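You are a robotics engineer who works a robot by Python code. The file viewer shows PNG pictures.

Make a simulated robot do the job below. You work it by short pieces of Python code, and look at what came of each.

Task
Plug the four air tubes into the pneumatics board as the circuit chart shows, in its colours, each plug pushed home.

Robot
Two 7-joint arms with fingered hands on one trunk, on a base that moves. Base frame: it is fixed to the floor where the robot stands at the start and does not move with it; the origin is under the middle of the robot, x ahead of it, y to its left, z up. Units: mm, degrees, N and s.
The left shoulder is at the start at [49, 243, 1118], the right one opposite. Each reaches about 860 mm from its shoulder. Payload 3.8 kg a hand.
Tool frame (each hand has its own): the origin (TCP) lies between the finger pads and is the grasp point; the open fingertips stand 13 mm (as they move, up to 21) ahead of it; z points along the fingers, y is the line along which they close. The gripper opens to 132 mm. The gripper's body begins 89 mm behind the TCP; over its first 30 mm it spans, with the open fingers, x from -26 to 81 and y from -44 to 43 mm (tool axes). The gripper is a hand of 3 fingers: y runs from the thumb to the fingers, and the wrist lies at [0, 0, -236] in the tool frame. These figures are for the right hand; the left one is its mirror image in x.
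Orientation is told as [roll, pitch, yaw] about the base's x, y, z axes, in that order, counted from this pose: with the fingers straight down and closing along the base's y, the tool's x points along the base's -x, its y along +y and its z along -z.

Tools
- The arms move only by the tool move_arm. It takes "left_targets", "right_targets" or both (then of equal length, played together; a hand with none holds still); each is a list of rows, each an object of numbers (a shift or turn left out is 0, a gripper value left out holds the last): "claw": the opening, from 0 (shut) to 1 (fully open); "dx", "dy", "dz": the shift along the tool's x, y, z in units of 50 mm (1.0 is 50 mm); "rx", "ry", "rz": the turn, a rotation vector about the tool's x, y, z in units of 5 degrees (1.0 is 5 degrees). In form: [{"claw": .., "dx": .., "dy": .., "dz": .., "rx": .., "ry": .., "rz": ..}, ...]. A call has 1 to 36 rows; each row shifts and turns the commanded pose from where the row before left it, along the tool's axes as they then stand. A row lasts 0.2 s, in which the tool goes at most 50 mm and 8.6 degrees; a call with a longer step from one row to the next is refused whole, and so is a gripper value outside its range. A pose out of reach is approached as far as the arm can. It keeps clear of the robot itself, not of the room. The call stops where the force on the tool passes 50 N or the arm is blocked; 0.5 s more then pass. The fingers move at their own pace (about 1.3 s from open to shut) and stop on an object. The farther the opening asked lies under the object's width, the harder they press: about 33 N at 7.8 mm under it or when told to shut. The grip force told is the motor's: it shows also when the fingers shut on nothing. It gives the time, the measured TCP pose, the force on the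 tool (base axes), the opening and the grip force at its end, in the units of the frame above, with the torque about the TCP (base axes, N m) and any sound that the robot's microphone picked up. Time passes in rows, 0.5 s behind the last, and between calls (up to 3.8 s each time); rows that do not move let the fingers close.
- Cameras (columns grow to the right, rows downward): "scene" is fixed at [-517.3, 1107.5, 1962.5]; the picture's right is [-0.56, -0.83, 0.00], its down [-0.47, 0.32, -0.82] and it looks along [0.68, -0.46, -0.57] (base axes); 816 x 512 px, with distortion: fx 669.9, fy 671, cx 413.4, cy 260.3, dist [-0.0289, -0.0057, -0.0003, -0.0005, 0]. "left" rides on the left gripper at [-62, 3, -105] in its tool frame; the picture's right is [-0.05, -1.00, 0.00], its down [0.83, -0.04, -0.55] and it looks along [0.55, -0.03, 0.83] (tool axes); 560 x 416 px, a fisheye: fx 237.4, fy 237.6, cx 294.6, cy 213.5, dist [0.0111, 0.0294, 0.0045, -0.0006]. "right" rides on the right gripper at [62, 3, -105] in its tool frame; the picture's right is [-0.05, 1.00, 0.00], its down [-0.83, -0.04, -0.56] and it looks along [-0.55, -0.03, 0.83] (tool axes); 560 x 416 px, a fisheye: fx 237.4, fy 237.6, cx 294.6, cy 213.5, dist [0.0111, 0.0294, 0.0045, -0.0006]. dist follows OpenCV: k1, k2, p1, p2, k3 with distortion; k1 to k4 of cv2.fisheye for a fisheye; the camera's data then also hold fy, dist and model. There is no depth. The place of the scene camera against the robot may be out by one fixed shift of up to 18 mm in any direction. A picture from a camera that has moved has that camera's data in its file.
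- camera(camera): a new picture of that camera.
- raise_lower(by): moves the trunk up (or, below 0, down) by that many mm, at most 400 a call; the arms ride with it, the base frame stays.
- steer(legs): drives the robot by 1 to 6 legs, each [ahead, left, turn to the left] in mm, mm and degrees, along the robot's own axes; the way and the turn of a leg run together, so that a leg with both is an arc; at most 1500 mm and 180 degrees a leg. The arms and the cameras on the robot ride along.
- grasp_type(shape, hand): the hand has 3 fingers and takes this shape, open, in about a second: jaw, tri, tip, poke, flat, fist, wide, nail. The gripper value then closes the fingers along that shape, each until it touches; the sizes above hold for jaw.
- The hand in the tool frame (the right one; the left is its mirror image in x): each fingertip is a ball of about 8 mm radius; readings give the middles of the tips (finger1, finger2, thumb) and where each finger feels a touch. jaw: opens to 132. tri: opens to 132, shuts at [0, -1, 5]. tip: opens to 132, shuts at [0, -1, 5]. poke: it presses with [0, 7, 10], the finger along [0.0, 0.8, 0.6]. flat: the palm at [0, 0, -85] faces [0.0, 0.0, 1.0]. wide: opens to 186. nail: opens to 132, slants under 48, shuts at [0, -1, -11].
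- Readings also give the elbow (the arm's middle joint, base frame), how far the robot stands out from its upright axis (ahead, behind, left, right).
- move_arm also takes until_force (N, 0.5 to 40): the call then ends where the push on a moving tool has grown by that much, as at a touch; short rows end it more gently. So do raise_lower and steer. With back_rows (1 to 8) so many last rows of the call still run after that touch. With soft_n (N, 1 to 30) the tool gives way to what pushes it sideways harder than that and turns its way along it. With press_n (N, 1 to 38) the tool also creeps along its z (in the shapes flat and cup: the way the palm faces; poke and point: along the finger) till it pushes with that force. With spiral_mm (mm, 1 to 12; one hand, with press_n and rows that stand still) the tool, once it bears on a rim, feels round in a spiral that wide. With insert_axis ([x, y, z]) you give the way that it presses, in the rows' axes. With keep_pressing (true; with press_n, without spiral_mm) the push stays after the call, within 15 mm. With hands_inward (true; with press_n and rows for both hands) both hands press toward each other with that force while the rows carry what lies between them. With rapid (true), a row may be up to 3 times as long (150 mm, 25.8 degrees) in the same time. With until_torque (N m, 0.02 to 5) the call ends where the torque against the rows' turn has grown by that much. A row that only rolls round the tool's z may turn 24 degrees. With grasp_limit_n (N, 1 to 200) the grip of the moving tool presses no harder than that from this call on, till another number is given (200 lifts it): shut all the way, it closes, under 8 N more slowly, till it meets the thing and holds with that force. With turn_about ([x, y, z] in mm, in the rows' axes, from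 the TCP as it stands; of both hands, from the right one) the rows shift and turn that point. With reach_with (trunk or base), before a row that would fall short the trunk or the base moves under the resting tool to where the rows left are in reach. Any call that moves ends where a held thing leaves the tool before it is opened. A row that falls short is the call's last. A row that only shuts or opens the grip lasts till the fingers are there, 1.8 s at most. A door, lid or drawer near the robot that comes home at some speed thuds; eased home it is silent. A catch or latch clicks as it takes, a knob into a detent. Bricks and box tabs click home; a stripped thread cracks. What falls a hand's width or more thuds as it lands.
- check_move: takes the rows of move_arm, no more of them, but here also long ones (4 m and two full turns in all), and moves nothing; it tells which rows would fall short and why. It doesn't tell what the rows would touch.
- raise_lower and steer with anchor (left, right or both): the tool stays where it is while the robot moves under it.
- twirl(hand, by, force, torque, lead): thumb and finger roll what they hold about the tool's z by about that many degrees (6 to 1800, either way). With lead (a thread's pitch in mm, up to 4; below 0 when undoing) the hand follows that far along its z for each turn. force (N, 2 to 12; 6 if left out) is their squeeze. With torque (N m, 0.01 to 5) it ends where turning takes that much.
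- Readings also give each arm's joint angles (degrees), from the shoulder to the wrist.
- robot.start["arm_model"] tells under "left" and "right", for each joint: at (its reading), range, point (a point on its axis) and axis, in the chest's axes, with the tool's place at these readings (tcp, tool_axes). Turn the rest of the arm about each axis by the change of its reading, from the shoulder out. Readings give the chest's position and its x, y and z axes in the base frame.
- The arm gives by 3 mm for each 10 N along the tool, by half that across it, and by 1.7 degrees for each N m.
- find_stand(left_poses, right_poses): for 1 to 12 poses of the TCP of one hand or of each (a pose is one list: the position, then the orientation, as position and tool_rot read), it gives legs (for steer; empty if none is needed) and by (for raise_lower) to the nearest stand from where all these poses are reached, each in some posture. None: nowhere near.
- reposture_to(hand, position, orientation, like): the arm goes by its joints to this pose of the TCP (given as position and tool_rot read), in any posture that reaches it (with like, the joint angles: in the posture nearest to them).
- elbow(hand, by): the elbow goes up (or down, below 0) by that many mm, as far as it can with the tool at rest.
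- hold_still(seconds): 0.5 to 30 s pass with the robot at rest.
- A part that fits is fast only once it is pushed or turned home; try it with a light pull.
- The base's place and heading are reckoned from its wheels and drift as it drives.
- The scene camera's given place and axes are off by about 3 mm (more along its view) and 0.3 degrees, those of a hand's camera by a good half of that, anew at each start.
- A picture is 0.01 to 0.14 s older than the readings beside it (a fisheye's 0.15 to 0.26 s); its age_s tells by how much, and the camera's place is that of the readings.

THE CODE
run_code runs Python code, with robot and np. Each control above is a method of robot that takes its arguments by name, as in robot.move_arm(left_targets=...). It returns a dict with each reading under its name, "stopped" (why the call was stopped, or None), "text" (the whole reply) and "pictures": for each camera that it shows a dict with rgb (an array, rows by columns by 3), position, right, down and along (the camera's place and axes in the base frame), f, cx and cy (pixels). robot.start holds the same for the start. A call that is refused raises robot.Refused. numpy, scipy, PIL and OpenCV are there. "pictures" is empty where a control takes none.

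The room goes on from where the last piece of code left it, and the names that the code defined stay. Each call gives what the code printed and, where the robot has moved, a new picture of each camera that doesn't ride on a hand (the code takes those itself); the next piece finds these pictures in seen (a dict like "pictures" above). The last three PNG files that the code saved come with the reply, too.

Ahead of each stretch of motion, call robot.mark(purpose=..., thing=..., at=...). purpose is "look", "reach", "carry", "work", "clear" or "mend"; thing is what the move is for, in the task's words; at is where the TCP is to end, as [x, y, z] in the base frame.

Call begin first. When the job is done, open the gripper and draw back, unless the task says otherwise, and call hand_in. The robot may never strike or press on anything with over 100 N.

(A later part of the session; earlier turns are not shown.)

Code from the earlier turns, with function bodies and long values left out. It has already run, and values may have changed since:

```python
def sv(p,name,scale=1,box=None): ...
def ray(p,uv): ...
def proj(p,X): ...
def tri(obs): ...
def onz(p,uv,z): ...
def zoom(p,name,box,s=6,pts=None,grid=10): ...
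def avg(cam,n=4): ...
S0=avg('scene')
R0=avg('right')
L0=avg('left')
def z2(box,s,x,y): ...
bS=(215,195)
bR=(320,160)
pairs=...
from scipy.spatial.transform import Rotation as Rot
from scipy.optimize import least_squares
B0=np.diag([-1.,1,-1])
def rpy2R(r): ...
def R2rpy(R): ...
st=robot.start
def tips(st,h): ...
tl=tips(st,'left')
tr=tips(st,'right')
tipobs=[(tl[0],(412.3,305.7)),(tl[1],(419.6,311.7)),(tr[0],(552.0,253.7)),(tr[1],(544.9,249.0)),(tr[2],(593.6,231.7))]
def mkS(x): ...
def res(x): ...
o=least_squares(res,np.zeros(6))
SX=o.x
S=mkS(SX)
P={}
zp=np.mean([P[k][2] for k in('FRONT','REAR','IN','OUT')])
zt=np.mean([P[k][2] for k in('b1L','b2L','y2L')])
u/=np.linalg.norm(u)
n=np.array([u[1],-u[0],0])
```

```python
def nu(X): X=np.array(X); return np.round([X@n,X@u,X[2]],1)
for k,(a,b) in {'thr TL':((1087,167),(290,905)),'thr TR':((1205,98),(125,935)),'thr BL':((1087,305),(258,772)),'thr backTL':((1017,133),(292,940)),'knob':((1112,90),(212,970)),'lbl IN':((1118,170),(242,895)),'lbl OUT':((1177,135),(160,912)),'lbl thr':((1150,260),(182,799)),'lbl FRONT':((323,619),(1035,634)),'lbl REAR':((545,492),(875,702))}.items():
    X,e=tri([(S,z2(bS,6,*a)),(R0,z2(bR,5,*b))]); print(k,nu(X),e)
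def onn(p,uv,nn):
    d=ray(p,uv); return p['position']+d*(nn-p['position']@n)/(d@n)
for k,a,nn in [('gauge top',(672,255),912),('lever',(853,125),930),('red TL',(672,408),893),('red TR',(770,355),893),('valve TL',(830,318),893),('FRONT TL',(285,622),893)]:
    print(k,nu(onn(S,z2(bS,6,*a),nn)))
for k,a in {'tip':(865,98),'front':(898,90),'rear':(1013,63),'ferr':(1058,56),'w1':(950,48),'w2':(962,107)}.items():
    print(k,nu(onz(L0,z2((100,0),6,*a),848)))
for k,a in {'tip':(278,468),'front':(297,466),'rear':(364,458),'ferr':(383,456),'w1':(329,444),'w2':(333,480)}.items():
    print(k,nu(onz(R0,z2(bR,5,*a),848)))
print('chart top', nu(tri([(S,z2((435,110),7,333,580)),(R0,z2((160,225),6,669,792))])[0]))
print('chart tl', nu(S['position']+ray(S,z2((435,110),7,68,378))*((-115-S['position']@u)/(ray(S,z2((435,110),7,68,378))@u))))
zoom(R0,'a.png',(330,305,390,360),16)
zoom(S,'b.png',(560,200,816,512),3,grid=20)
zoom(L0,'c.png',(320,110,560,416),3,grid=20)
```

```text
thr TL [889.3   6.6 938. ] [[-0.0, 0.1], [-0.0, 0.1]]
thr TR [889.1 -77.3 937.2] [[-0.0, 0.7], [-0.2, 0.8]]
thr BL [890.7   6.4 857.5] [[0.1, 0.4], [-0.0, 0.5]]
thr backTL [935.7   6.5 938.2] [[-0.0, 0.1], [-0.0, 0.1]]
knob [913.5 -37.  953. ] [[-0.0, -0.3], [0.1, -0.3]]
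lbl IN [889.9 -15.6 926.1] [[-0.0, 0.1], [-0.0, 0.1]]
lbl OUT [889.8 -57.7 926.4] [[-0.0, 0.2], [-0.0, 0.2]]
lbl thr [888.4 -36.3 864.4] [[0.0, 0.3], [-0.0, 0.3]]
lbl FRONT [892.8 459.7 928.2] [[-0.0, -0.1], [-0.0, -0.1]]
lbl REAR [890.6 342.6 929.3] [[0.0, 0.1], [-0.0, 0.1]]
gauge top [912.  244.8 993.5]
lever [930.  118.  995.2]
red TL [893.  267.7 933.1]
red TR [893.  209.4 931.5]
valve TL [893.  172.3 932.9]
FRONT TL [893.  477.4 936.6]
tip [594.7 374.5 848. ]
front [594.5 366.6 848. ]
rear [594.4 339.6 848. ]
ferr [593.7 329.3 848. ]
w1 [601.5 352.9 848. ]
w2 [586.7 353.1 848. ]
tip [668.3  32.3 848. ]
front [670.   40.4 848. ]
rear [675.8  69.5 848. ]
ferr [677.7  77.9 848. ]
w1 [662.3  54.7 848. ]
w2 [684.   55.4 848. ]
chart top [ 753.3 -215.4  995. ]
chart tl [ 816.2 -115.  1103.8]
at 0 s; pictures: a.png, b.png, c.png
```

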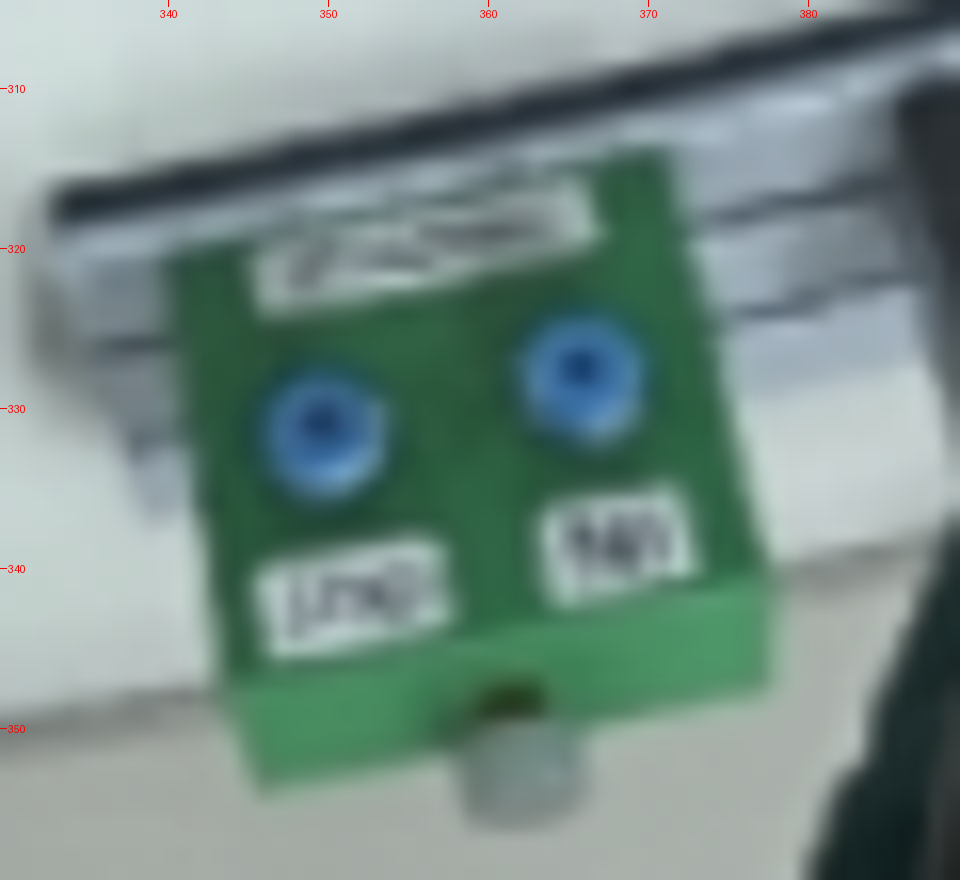

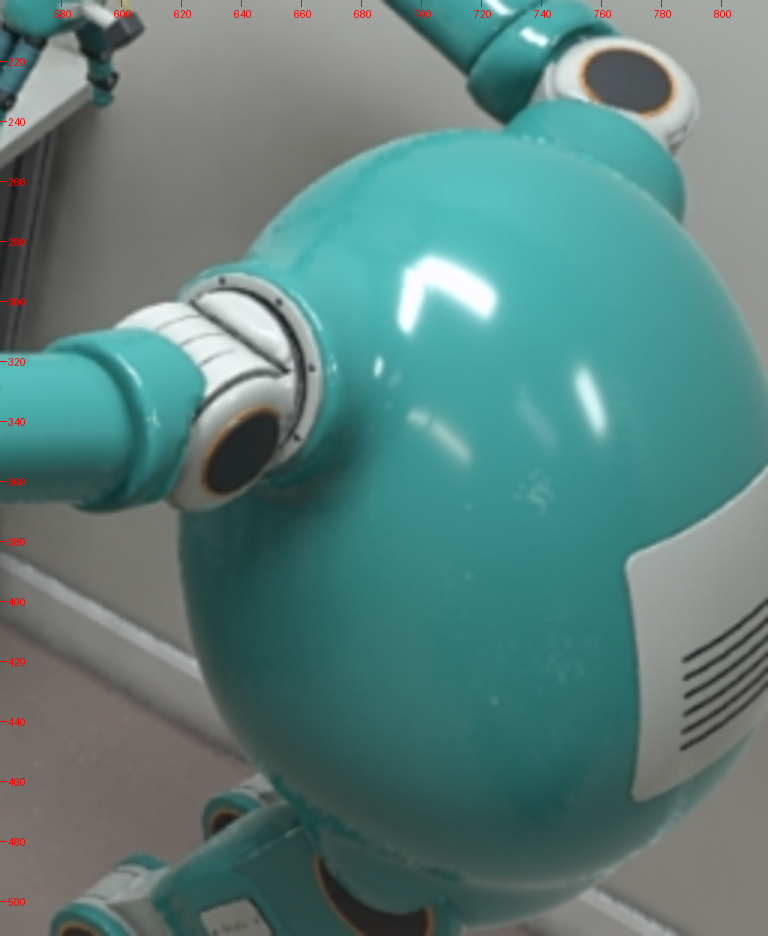

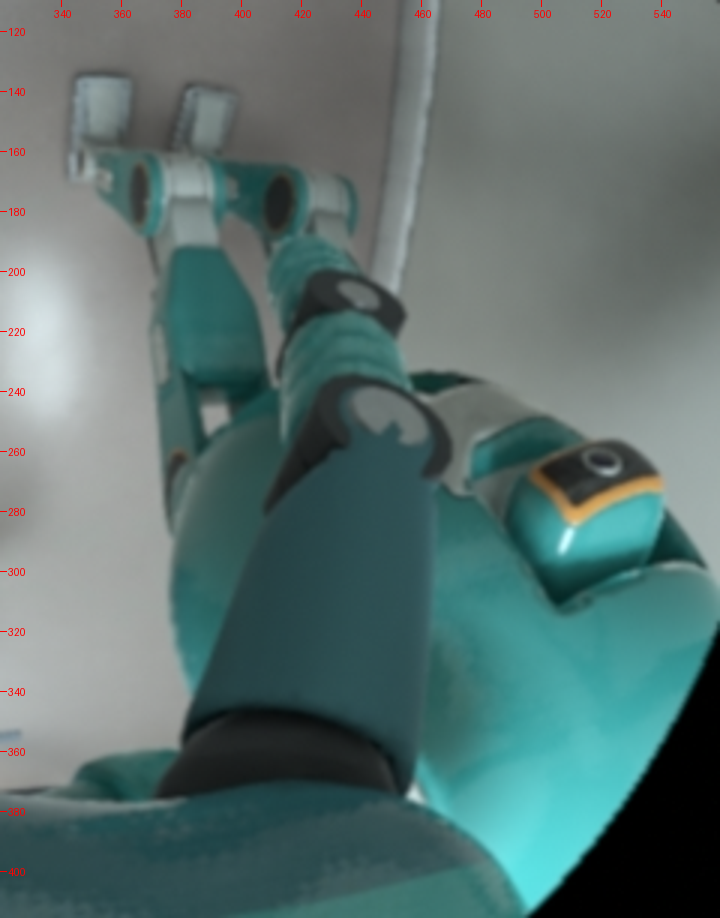

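```python
AM=robot.start['arm_model']
def fk_chest(q,h='right'):
    m=AM[h]; R=np.eye(3); t=np.zeros(3); pts=[]
    for i in range(7):
        a=np.array(m['axis'][i]); a=a/np.linalg.norm(a); p=np.array(m['point'][i])
        pts.append(R@p+t)
        Q=Rot.from_rotvec(a*np.radians(q[i]-m['at'][i])).as_matrix()
        t=R@(p-Q@p)+t; R=R@Q
    return R@np.array(m['tcp'])+t, R@np.array(m['tool_axes']).T, np.array(pts)
def chest(st): return np.array(st['chest position']),np.array(st['chest axes']).T
def fk(q,ch,h='right'):
    p,R,pts=fk_chest(q,h); c,C=ch
    return C@p+c,C@R,pts@C.T+c
ch0=chest(st)
p,R,pts=fk(st['right_joint angles'],ch0); print(p,R2rpy(R),pts.round())
HB=np.degrees(np.arctan2(n[1],n[0]))
def W(a,b,z): return n*a+u*b+np.array([0,0,z])
def hp(phi,tilt=6,roll=0): # plug heading relative to the board normal
    return Rot.from_euler('z',HB+phi,degrees=True).as_matrix()@Rot.from_euler('x',roll,degrees=True).as_matrix()@Rot.from_euler('y',-tilt,degrees=True).as_matrix()@B0
poses={'b1R':(W(796,-32,855),hp(-90)),'IN':(W(862,-16,907),hp(0)),'b1L':(W(800,330,855),hp(90)),'b2L':(W(746,450,855),hp(100)),'b2R':(W(673,55,855),hp(-80)),
 'AIR':(W(862,244,907),hp(0)),'FRONT':(W(862,460,907),hp(0)),'OUT':(W(862,-58,907),hp(0)),'y1L':(W(639,233,855),hp(90)),'y2L':(W(591,354,855),hp(90)),'y2R':(W(590,-250,855),hp(-90)),'y1R':(W(645,-130,855),hp(-90))}
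r=robot.find_stand(right_poses=[list(map(float,p))+list(map(float,R2rpy(R))) for p,R in poses.values()])
print(r['text'])
for nm,(uv,z) in {'scrap':((230,395),860),'lub':((148,482),850),'lubtop':((139,437),950),'chart2 br':((186,373),840),'chart2 tr':((126,257),1104),'wall base':((600,430),0),'wall base2':((556,408),0)}.items():
    print(nm,nu(onz(S,uv,z)))
print(nu(onz(R0,(205,155),0)),nu(onz(R0,(160,50),0)),nu(onz(R0,(414,105),0)),nu(onz(R0,(226,152),0)))
print('headcam',tri([(L0,(520,263))])[0] if 0 else ray(L0,(520,263)))
```

```text
[ 369.20247025   39.75093831 1081.31403849] [ 0.05970057  0.02564365 -0.12632546] [[  42. -175. 1119.]
 [  69. -234. 1141.]
 [ 162. -246. 1165.]
 [ 379. -247. 1231.]
 [ 395. -154. 1265.]
 [ 369.   40. 1318.]
 [ 369.   40. 1263.]]
legs: [[225.0, 375.0, 0.0], [0.0, 0.0, 30.0]]
by: 0.0
scrap [754.  684.2 860. ]
lub [689.6 924.5 850. ]
lubtop [709.4 906.3 950. ]
chart2 br [906.2 703.1 840. ]
chart2 tr [1048.4  706.8 1104. ]
wall base [ 365.8 -531.5    0. ]
wall base2 [ 547.8 -515.3    0. ]
[ 559.2 -617.2    0. ] [ -54.8 -614.7    0. ] [603.2 529.1   0. ] [ 584.9 -496.2    0. ]
headcam [-0.42915513 -0.81214468 -0.39528078]
at 0 s; pictures: scene
```

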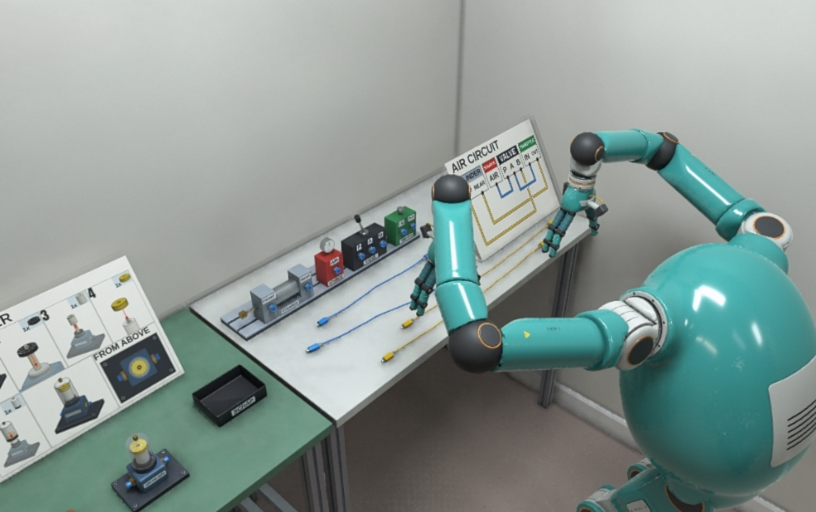

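```python
LIM=np.array(AM['right']['range'])
def ik(p,R,ch,q0,w=0.02):
    def f(q):
        pp,RR,_=fk(q,ch)
        return np.r_[pp-p,Rot.from_matrix(RR@R.T).as_rotvec()*300,(q-q0)*w]
    o=least_squares(f,np.clip(q0,LIM[:,0]+1,LIM[:,1]-1),bounds=(LIM[:,0],LIM[:,1]))
    return o.x,np.linalg.norm(o.fun[:6])
def ch_at(a,b,hd,dz=0):
    Q=Rot.from_euler('z',HB+hd,degrees=True).as_matrix()
    return W(a,b,dz)+Q@ch0[0],Q@ch0[1]
cpts=np.array([W(668+148*t,-115-s,840+264*t) for t in np.linspace(0,1,14) for s in np.linspace(0,420,22)])
def segd(a,b,X):
    t=np.clip((X-a)@(b-a)/((b-a)@(b-a)),0,1); return np.linalg.norm(X-(a+t[:,None]*(b-a)),axis=1).min()
q00=np.array(st['right_joint angles'])
for stand in [(308,311,16),(310,350,10),(310,380,5),(300,340,20),(315,400,0)]:
    ch=ch_at(*stand); print(stand)
    for k,(p,R) in poses.items():
        q0=q00.copy(); q0[6]={'L':-130,'R':40}.get(k[-1] if k[0] in 'by' else '',-45)
        q,e=ik(p,R,ch,q0); _,_,pts=fk(q,ch)
        print('  ',k,q.round(),round(e,1),'elbow',nu(pts[3]).round(),'clear',round(segd(pts[3],pts[5],cpts)))
```

```text
(308, 311, 16)
   b1R [ 89. 107. -87. 117.  92. -70.  46.] 0.0 elbow [ 582. -178. 1210.] clear 95
   IN [ 93. 105. -82. 107.  98. -71. -51.] 0.0 elbow [ 592. -172. 1212.] clear 90
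   b1L [ 90.  57. -67. 107.  85. -83. -94.] 0.0 elbow [ 748.   11. 1100.] clear 139
   b2L [ 97.  37. -71.  98.  83. -84. -93.] 0.0 elbow [ 760.  127. 1092.] clear 246
   b2R [  18.   71.    5.  144.   76. -113.   61.] 0.2 elbow [ 554. -183. 1006.] clear 161
   AIR [ 95.  68. -67. 106.  87. -88. -15.] 0.0 elbow [ 732.  -36. 1145.] clear 123
   FRONT [108.  32. -74.  73.  85. -89. -10.] 0.0 elbow [ 756.  172. 1140.] clear 296
   OUT [ 93. 109. -85. 104. 100. -69. -58.] 0.0 elbow [ 574. -180. 1217.] clear 64
   y1L [  51.   50.  -27.  144.   74. -115.  -81.] 8.7 elbow [662. -48. 944.] clear 87
   y2L [ 86.  41. -66. 138.  75. -95. -52.] 0.0 elbow [ 750.   80. 1044.] clear 198
   y2R [  76.  147. -109.  120.  102.  -44.   -1.] 0.0 elbow [ 378. -171. 1294.] clear 191
   y1R [  94.  139. -107.  135.   86.  -62.   31.] 0.0 elbow [ 407. -200. 1244.] clear 143
(310, 350, 10)
   b1R [ 88. 102. -83. 110.  92. -72.  40.] 0.0 elbow [ 559. -156. 1197.] clear 99
   IN [ 91.  99. -77. 100.  98. -73. -57.] 0.0 elbow [ 574. -148. 1197.] clear 93
   b1L [  91.   55.  -68.  106.   85.  -83. -100.] 0.0 elbow [ 721.   17. 1100.] clear 155
   b2L [ 98.  36. -71.  99.  83. -85. -96.] 0.0 elbow [ 740.  127. 1091.] clear 249
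   b2R [ 89. 106. -84. 142.  83. -72.  59.] 0.0 elbow [ 538. -163. 1208.] clear 212
   AIR [ 96.  65. -68. 103.  86. -88. -21.] 0.0 elbow [ 704.  -24. 1142.] clear 148
   FRONT [108.  30. -74.  73.  85. -89. -13.] 0.0 elbow [ 739.  177. 1140.] clear 304
   OUT [ 90. 102. -80.  96. 100. -72. -65.] 0.0 elbow [ 560. -154. 1202.] clear 65
   y1L [  49.   51.  -25.  144.   74. -115.  -89.] 2.1 elbow [620. -51. 944.] clear 113
   y2L [ 86.  43. -66. 140.  76. -94. -58.] 0.0 elbow [ 725.   66. 1047.] clear 188
   y2R [  98.  143. -114.  112.   95.  -60.   -3.] 0.0 elbow [ 334. -167. 1233.] clear 191
   y1R [  94.  132. -104.  128.   89.  -62.   25.] 0.0 elbow [ 396. -176. 1240.] clear 143
(310, 380, 5)
   b1R [ 87.  96. -80. 104.  92. -75.  34.] 0.0 elbow [ 542. -136. 1182.] clear 102
   IN [ 89.  92. -73.  93.  97. -76. -62.] 0.0 elbow [ 562. -126. 1181.] clear 95
   b1L [  92.   52.  -68.  103.   86.  -83. -105.] 0.0 elbow [ 696.   25. 1099.] clear 174
   b2L [  98.   34.  -71.   99.   84.  -84. -100.] 0.0 elbow [ 720.  128. 1092.] clear 256
   b2R [ 88. 103. -83. 137.  84. -73.  52.] 0.0 elbow [ 508. -147. 1201.] clear 219
   AIR [ 97.  62. -68.  99.  86. -88. -26.] 0.0 elbow [ 680.  -10. 1140.] clear 172
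   FRONT [109.  28. -74.  72.  85. -88. -17.] 0.0 elbow [ 722.  184. 1141.] clear 316
   OUT [ 89.  94. -74.  89.  99. -75. -70.] 0.0 elbow [ 551. -131. 1185.] clear 66
   y1L [ 82.  76. -66. 143.  82. -79. -88.] 0.0 elbow [ 618.  -88. 1120.] clear 183
   y2L [ 86.  45. -66. 140.  76. -93. -64.] 0.0 elbow [ 698.   52. 1052.] clear 185
   y2R [  97.  134. -112.  105.   98.  -59.   -7.] 0.0 elbow [ 338. -151. 1233.] clear 191
   y1R [  93.  125. -100.  121.   91.  -62.   21.] 0.0 elbow [ 389. -157. 1235.] clear 143
(300, 340, 20)
   b1R [ 90. 115. -94. 115.  94. -66.  40.] 0.0 elbow [ 567. -145. 1224.] clear 101
   IN [ 94. 113. -89. 106. 101. -68. -58.] 0.0 elbow [ 578. -140. 1223.] clear 96
   b1L [ 87.  68. -67. 113.  87. -80. -96.] 0.0 elbow [ 743.   13. 1114.] clear 145
   b2L [ 93.  47. -69. 106.  83. -84. -91.] 0.0 elbow [ 767.  127. 1092.] clear 245
   b2R [ 11. 139. -26. 144.  93. -37.  60.] 0.5 elbow [ 576.  -54. 1341.] clear 229
   AIR [ 92.  79. -68. 110.  89. -84. -17.] 0.0 elbow [ 719.  -30. 1161.] clear 141
   FRONT [104.  43. -72.  83.  84. -90.  -8.] 0.0 elbow [ 768.  169. 1138.] clear 290
   OUT [ 95. 116. -92. 101. 103. -67. -66.] 0.0 elbow [ 564. -146. 1226.] clear 67
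   y1L [  39.   55.  -14.  144.   76. -115.  -88.] 23.4 elbow [643. -45. 943.] clear 101
   y2L [  64.   39.  -45.  144.   70. -115.  -59.] 2.0 elbow [712.  96. 948.] clear 212
   y2R [  69.  147. -113.  113.  114.  -38.  -14.] 0.0 elbow [ 410. -128. 1308.] clear 191
   y1R [  95.  146. -111.  129.   88.  -61.   22.] 0.0 elbow [ 394. -159. 1243.] clear 143
(315, 400, 0)
   b1R [ 87.  89. -77.  99.  91. -77.  31.] 0.0 elbow [ 531. -123. 1167.] clear 103
   IN [ 90.  85. -70.  88.  95. -79. -66.] 0.0 elbow [ 554. -110. 1166.] clear 97
   b1L [  94.   49.  -69.  101.   86.  -83. -109.] 0.0 elbow [ 678.   32. 1098.] clear 188
   b2L [  99.   32.  -72.   98.   84.  -84. -103.] 0.0 elbow [ 704.  130. 1093.] clear 262
   b2R [ 88.  98. -80. 133.  84. -75.  48.] 0.0 elbow [ 489. -137. 1191.] clear 222
   AIR [ 98.  57. -69.  96.  86. -88. -30.] 0.0 elbow [ 664.    0. 1138.] clear 189
   FRONT [110.  24. -74.  70.  85. -88. -20.] 0.0 elbow [ 707.  191. 1142.] clear 326
   OUT [ 89.  87. -70.  83.  97. -78. -73.] 0.0 elbow [ 545. -115. 1168.] clear 66
   y1L [ 83.  74. -66. 141.  83. -80. -94.] 0.0 elbow [ 591.  -86. 1116.] clear 205
   y2L [ 87.  44. -67. 140.  77. -92. -68.] 0.0 elbow [ 675.   45. 1054.] clear 188
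   y2R [  94.  126. -107.  101.  101.  -59.   -9.] 0.0 elbow [ 340. -142. 1232.] clear 191
   y1R [ 91. 119. -96. 117.  93. -63.  18.] 0.0 elbow [ 383. -146. 1228.] clear 143
at 0 s; pictures: none, as the robot has not moved
```

```python
T=W(282,398,0); x0,y0,h0=robot.start['robot x, y, heading']
dh=HB-h0; d=T[:2]-[x0,y0]
a=np.radians(h0+dh/2); v=np.array([[np.cos(a),np.sin(a)],[-np.sin(a),np.cos(a)]])@d/np.sinc(np.radians(dh/2)/np.pi)
print(T,v,dh)
robot.mark(purpose='reach',thing='blue air tube',at=[float(x) for x in W(282+370,398+41,1081)])
r=robot.steer(legs=[[float(v[0]),float(v[1]),float(dh)]])
print(r['text']); cur=r
R1=avg('right'); sv(R1,'r.png',2)
```

```text
[179.17712633 453.67781233   0.        ] [232.87282761 430.20659317] 13.967979028582148
time: 4.4
left_position: [413.5, 951.7, 1104.6]
left_tool_rot: [0.0, 0.0, 13.8]
left_wrist_force: [-0.5, -0.3, 0.4]
left_moment: [-0.03, -0.02, 0.01]
left_opening: 132.0
left_finger_force: 0.1
left_shape: jaw
left_fingertips: [[-13.2, 74.0, 5.4], [12.5, 74.1, 4.7], [0.2, -75.3, 4.5]]
left_joint angles: [18.2, 104.3, 34.6, 107.6, -65.9, 114.6, -57.3]
left_elbow: [154.6, 1015.6, 1204.9]
right_position: [531.3, 581.0, 1083.2]
right_tool_rot: [0.0, 0.0, 13.8]
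right_wrist_force: [-0.1, -0.5, 0.0]
right_moment: [0.03, -0.01, -0.01]
right_opening: 131.9
right_finger_force: 0.1
right_shape: jaw
right_fingertips: [[11.5, 73.8, 5.3], [-12.2, 74.0, 5.8], [0.4, -75.4, 3.1]]
right_joint angles: [122.0, 33.9, -58.5, 100.2, 108.3, -105.1, 7.8]
right_elbow: [610.0, 307.7, 1230.4]
trunk travel left (down, up): [-423.0, 58.0]
robot x, y, heading: [181.1, 455.7, 13.9]
stands out: [450.0, 280.0, 619.0, 316.0]
chest position: [204.0, 459.3, 1125.3]
chest axes: [[0.9107, 0.2233, -0.3475], [-0.2381, 0.9712, 0.0001], [0.3375, 0.0826, 0.9377]]
at 4 s; pictures: scene, r.png
```

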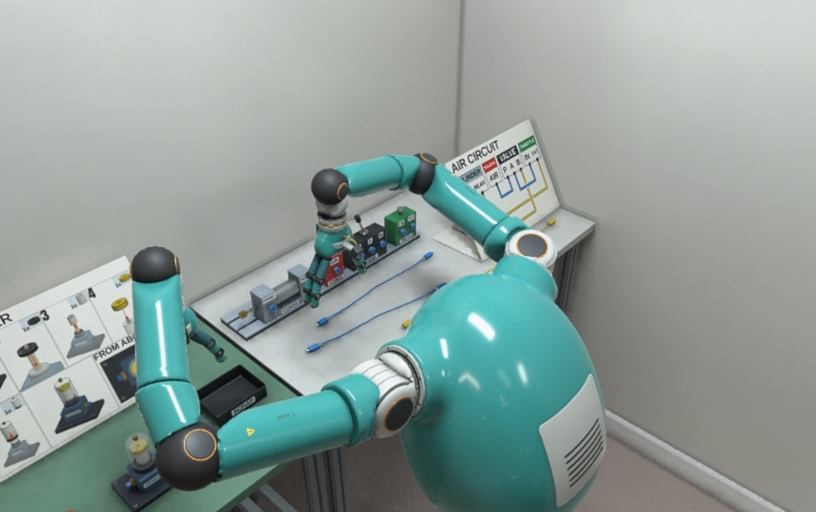

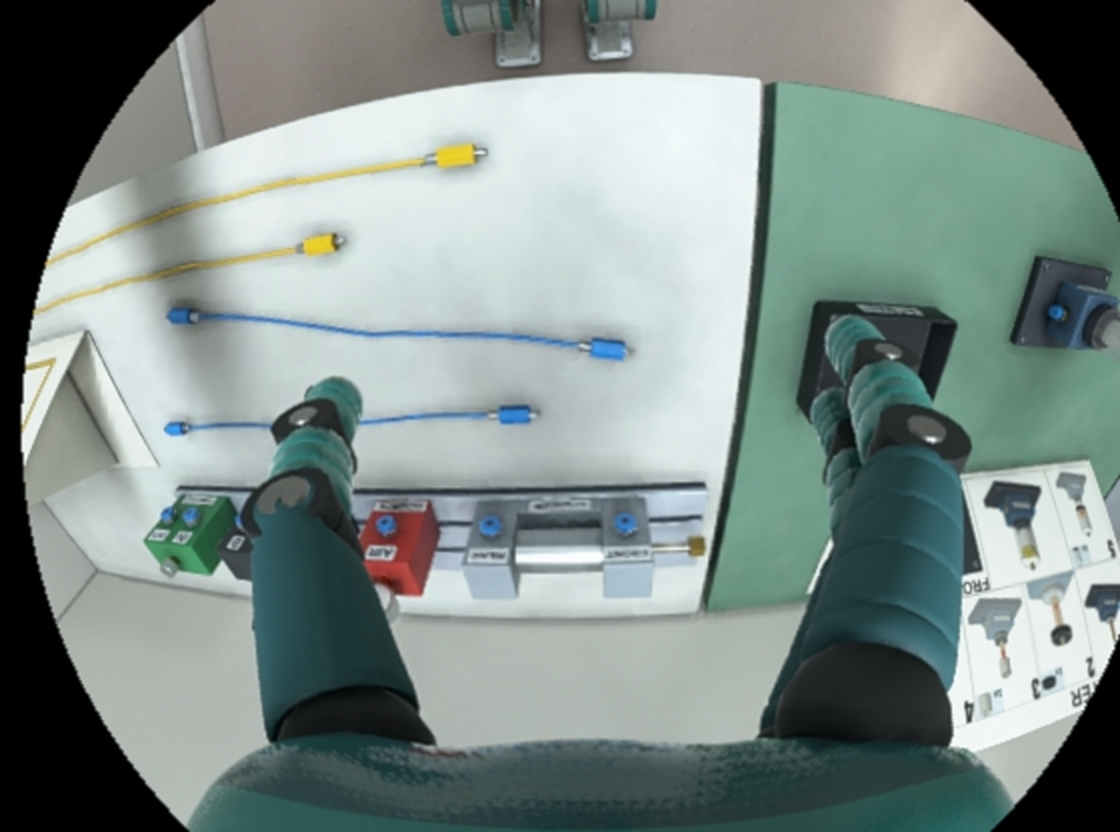

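```python
S1=avg('scene')
pts=proj(R1,np.array(list(P.values())))
zoom(R1,'a.png',(60,60,370,320),4,pts)
zoom(R1,'b.png',(170,160,340,310),8,pts)
zoom(S1,'c.png',(370,190,470,310),10)
```

```text
at 4 s; pictures: a.png, b.png, c.png
```

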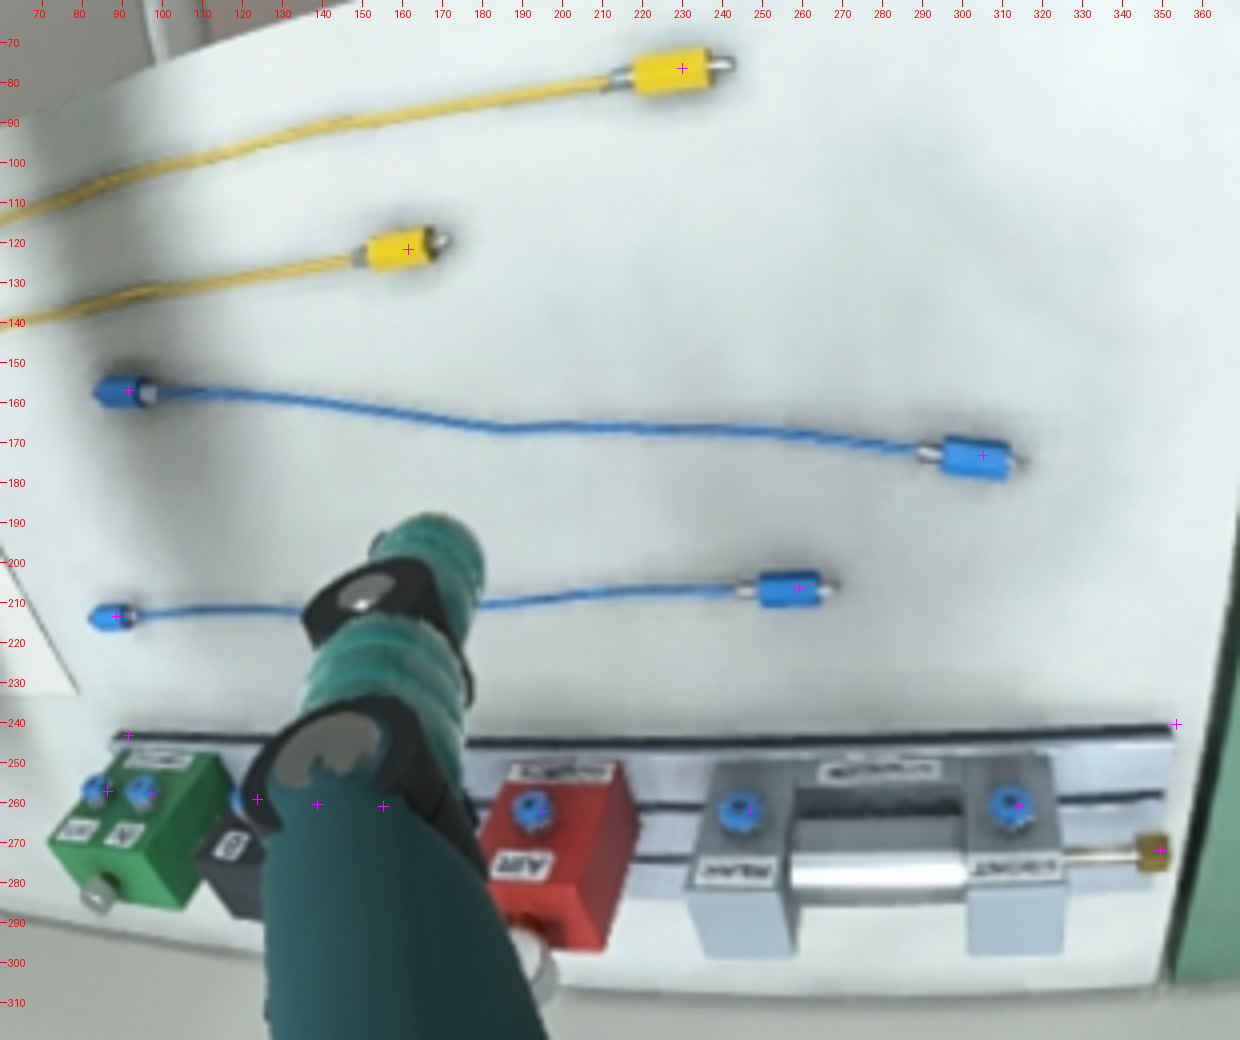

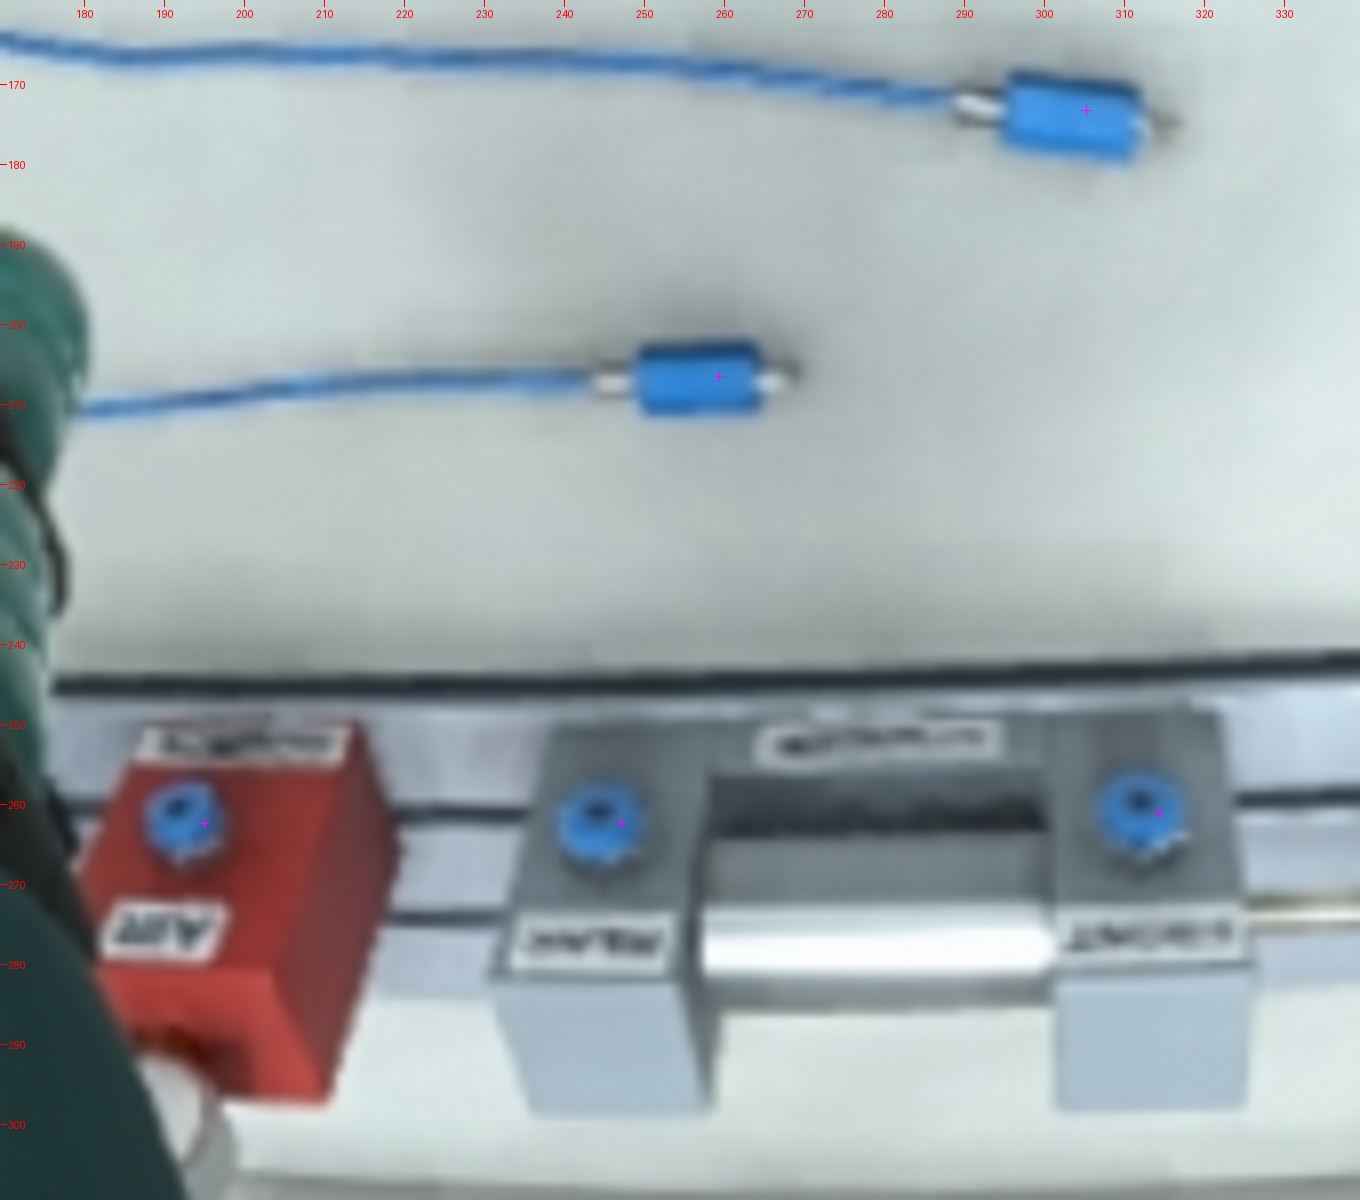

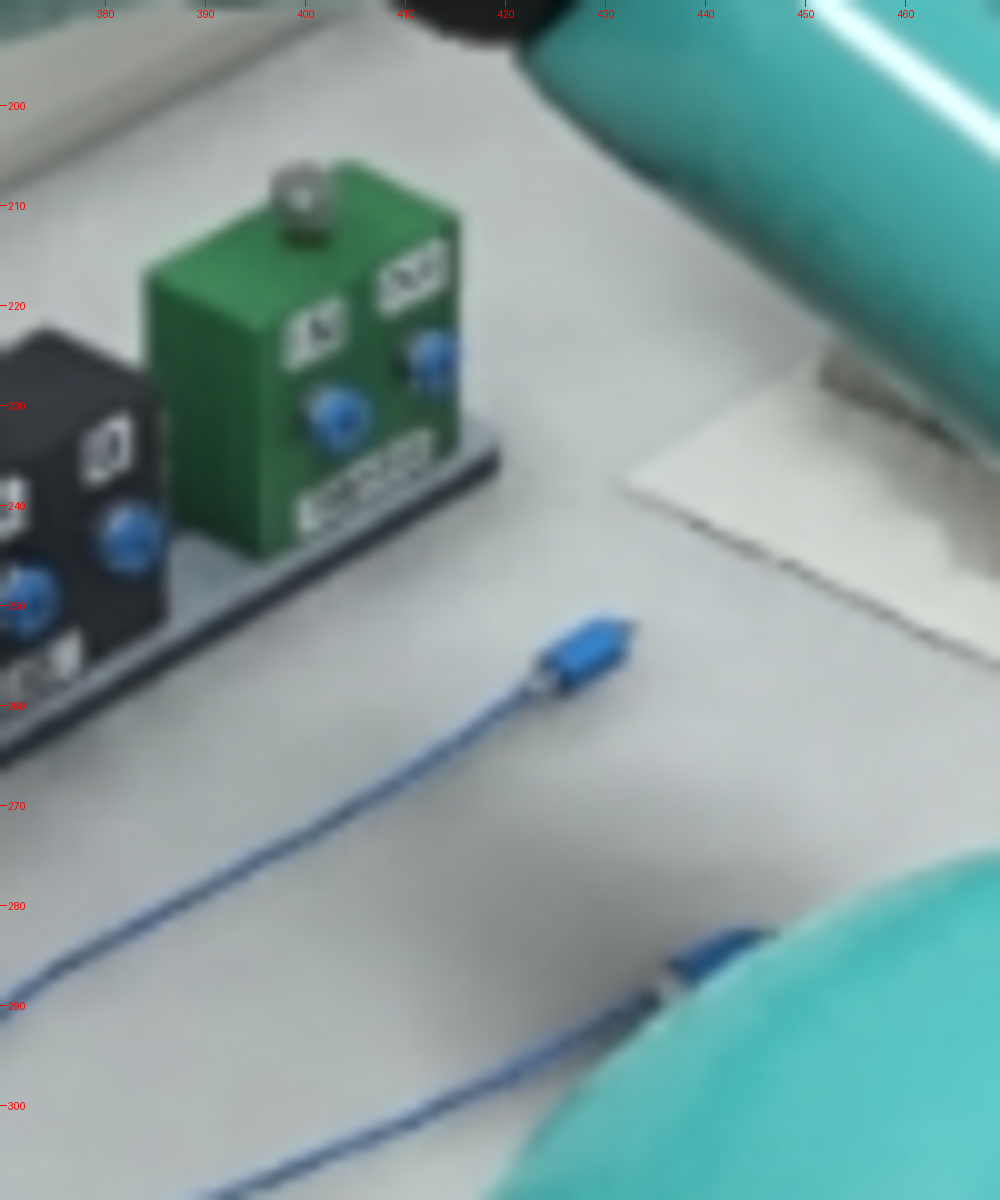

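```python
from scipy.interpolate import CubicSpline, PchipInterpolator
from scipy.spatial.transform import RotationSpline, Slerp
def pose(r=None):
    r=r or cur; return np.array(r['right_position']),rpy2R(r['right_tool_rot'])
def rows_from(seq,p0,R0_,claws=None):
    rows=[]; p,R=p0,R0_
    for i,(q,Q) in enumerate(seq):
        d=R.T@(q-p)/50; w=np.degrees(Rot.from_matrix(R.T@Q).as_rotvec())/5
        row=dict(dx=float(d[0]),dy=float(d[1]),dz=float(d[2]),rx=float(w[0]),ry=float(w[1]),rz=float(w[2]))
        if claws is not None and claws[i] is not None: row['claw']=float(claws[i])
        rows.append(row); p,R=q,Q
    return rows
def plan(wps,vmax=42,wmax=8,start=None,nmin=2):
    p0,Ra=start or pose(); ps=np.array([p0]+[w[0] for w in wps]); Rs=[Ra]+[w[1] for w in wps]
    seg=[max(np.linalg.norm(ps[i+1]-ps[i])/vmax,np.degrees(Rot.from_matrix(Rs[i].T@Rs[i+1]).magnitude())/wmax,1e-3) for i in range(len(wps))]
    t=np.r_[0,np.cumsum(seg)]
    rv=[np.zeros(3)]
    f=PchipInterpolator(t,np.c_[ps@n,ps@u,ps[:,2]]); sl=Slerp(t,Rot.from_matrix(np.array(Rs)))
    N=max(nmin,int(np.ceil(t[-1]+1)))
    while True:
        v=np.ones(N); 
        if N>=4: v[0]=v[-1]=0.45
        if N>=8: v[1]=v[-2]=0.85
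        s=np.minimum(np.cumsum(v)/v.sum()*t[-1],t[-1])
        seq=[(W(*f(x)),sl(x).as_matrix()) for x in s]
        rows=rows_from(seq,p0,Ra)
        if max(np.linalg.norm([r['dx'],r['dy'],r['dz']]) for r in rows)*50<=min(49,vmax*1.2) and max(np.linalg.norm([r['rx'],r['ry'],r['rz']]) for r in rows)*5<=8.5: return seq,rows
        N+=1
LOG=[]
def show(r):
    p,R=pose(r); Q=Rot.from_euler('z',-HB,degrees=True).as_matrix()@R
    F=np.array(r['right_wrist_force'])
    print('t',r['time'],'stopped',r['stopped'],'| nuz',nu(p),'rpy',R2rpy(Q).round(1),'F',nu(F),'M',np.round(nu(np.array(r['right_moment'])*100)/100,2),'open',r['right_opening'],'grip',r['right_finger_force'])
    print('  tips',r['right_fingertips'],'q',r['right_joint angles'],'elbow',nu(r['right_elbow']))
    known=('time','left_','right_position','right_tool_rot','right_wrist_force:','right_moment:','right_opening','right_finger_force','right_shape','right_fingertips','right_joint','right_elbow','trunk','robot x','stands','chest')
    for l in r['text'].split('\n'):
        if not l.startswith(known): print('  >>',l)
def mv(rows,**kw):
    global cur
    r=robot.move_arm(right_targets=rows,**kw); cur=r; LOG.append(r); show(r); return r
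def go(wps,claw=None,claw_at=0,vmax=42,wmax=8,check=False,**kw):
    seq,rows=plan(wps,vmax,wmax)
    if claw is not None: rows[min(claw_at,len(rows)-1)]['claw']=float(claw)
    if check:
        print(len(rows),robot.check_move(right_targets=rows)['text']); return
    return mv(rows,**kw)
def mark(purpose,thing,at): robot.mark(purpose=purpose,thing=thing,at=[float(round(x,1)) for x in at])
zt=848
print(nu(onz(S,z2((370,190),10,587,652),zt)),nu(onz(S,z2((370,190),10,540,684),zt)),nu(onz(S,z2((370,190),10,633,627),zt)))
print(nu(onz(R1,z2((60,60),4,110,617),zt)))
wps=[(W(760,150,985),hp(-55,4)),(W(796,-28,905),hp(-90,5))]
go(wps,0.3,check=True)
```

```text
[799.  -32.9 848. ] [798.4 -11.6 848. ] [797.5 -51.6 848. ]
[796. -38. 848.]
14 every row is in reach
right fingertips at the last pose, as now bent (base frame): [[847.0, 191.0, 897.0], [853.0, 168.0, 899.0], [705.0, 144.0, 900.0]]
at 4 s; pictures: scene
```

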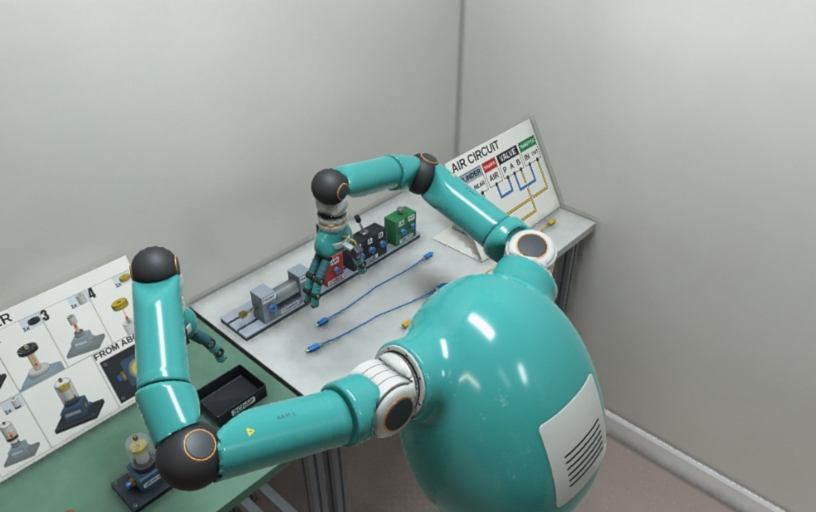

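```python
mark('reach','blue air tube, right plug',W(796,-33,855))
go([(W(765,110,975),hp(-58,4))],0.3)
R2=avg('right'); sv(R2,'r.png',2)
```

```text
t 6.8 stopped None | nuz [764.8 109.1 972.6] rpy [ -0.2  -3.9 -58.1] F [0.3 0.5 0. ] M [-0.02  0.    0.02] open 38.6 grip 0.1
  tips [[11.7, 27.7, 6.0], [-12.0, 26.6, 5.7], [0.0, -29.1, 4.0]] q [104.0, 81.7, -72.1, 108.4, 98.7, -91.9, 18.9] elbow [ 548.9  -91.1 1198.2]
  >> right joints allow a turn about the tool's z of: [150.0, -190.0]
at 7 s; pictures: scene, r.png
```

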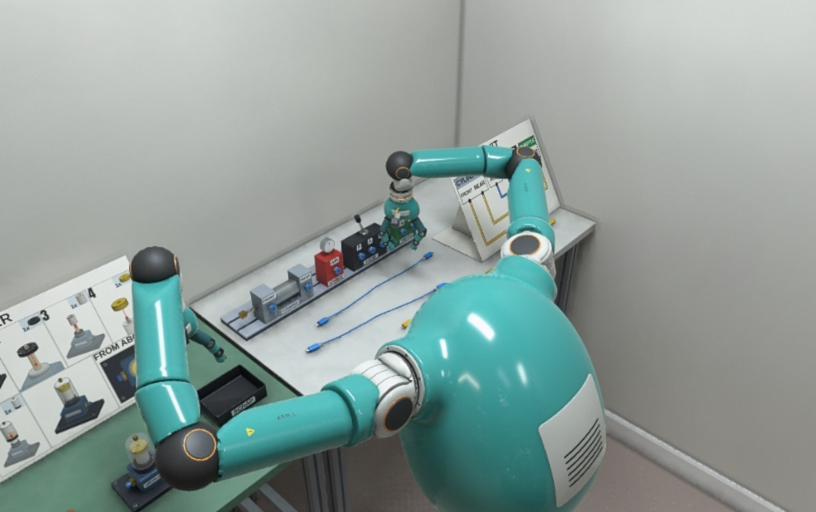

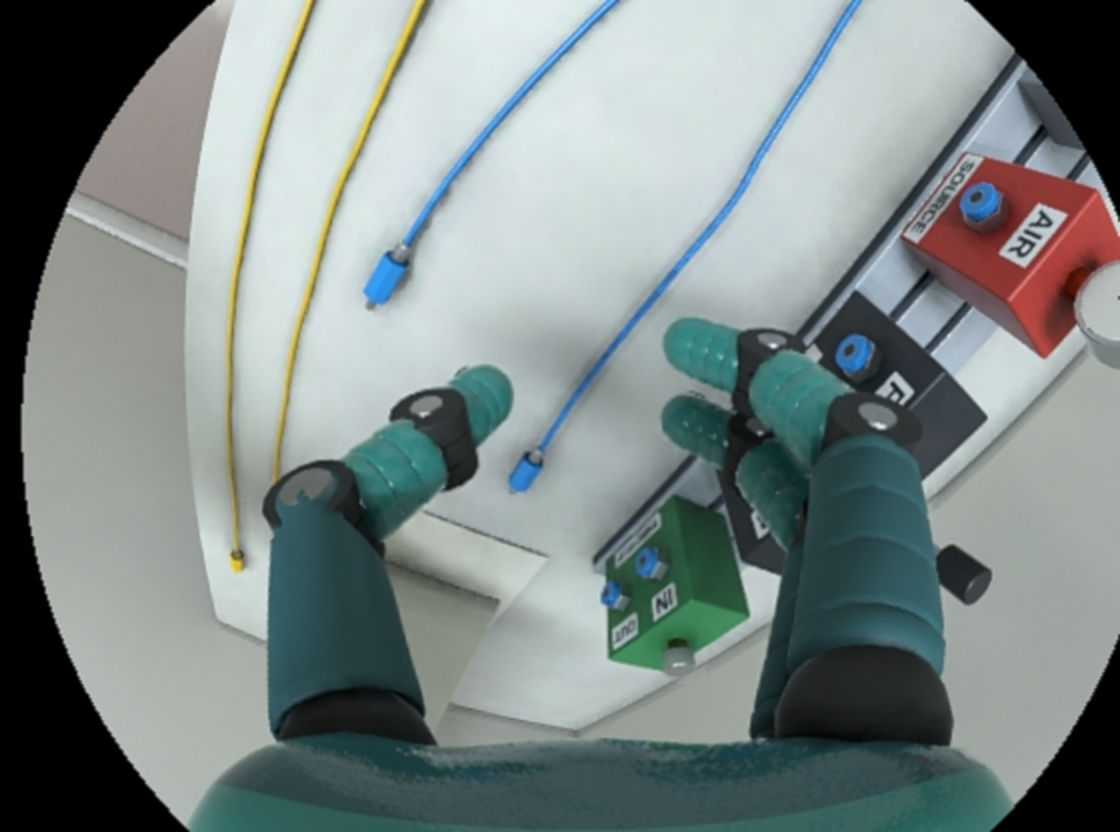

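```python
def totool(p,r,uv,axis,val):
    t,R=pose(r); o=R.T@(p['position']-t); d=R.T@ray(p,uv); return o+d*(val-o[axis])/d[axis]
for nm,uv,x in [('f1 dist',(771,340),22),('f1 mid',(877,415),24),('th dist',(425,405),10),('th mid',(303,485),12),('f1 tip',(690,345),12),('th tip',(485,392),0)]:
    print(nm,totool(R2,cur,(uv[0]/2-.25,uv[1]/2-.25),0,x).round(1))
for nm,uv,x in [('f1 dist',(885,350),22),('f1 mid',(927,428),24),('th dist',(303,417),10),('th mid',(283,490),12)]:
    print('open',nm,totool(R0,st,(uv[0]/2-.25,uv[1]/2-.25),0,x).round(1))
t,R=pose(); tp=t+np.array(cur['right_fingertips'])@R.T
zoom(R2,'a.png',(130,140,480,350),4,proj(R2,tp))
zoom(R2,'b.png',(400,70,540,210),8)
zoom(R2,'c.png',(240,210,380,345),8)
```

```text
f1 dist [ 22.   41.1 -14.7]
f1 mid [ 24.   47.9 -48.8]
th dist [ 10.  -36.5 -15.6]
th mid [ 12.  -52.5 -46.2]
f1 tip [12.  27.3  5.7]
th tip [  0.  -28.2   7.2]
open f1 dist [ 22.   64.5 -23.4]
open f1 mid [ 24.   52.8 -55.5]
open th dist [ 10.  -69.6 -19.6]
open th mid [ 12.  -56.7 -49.2]
at 7 s; pictures: a.png, b.png, c.png
```

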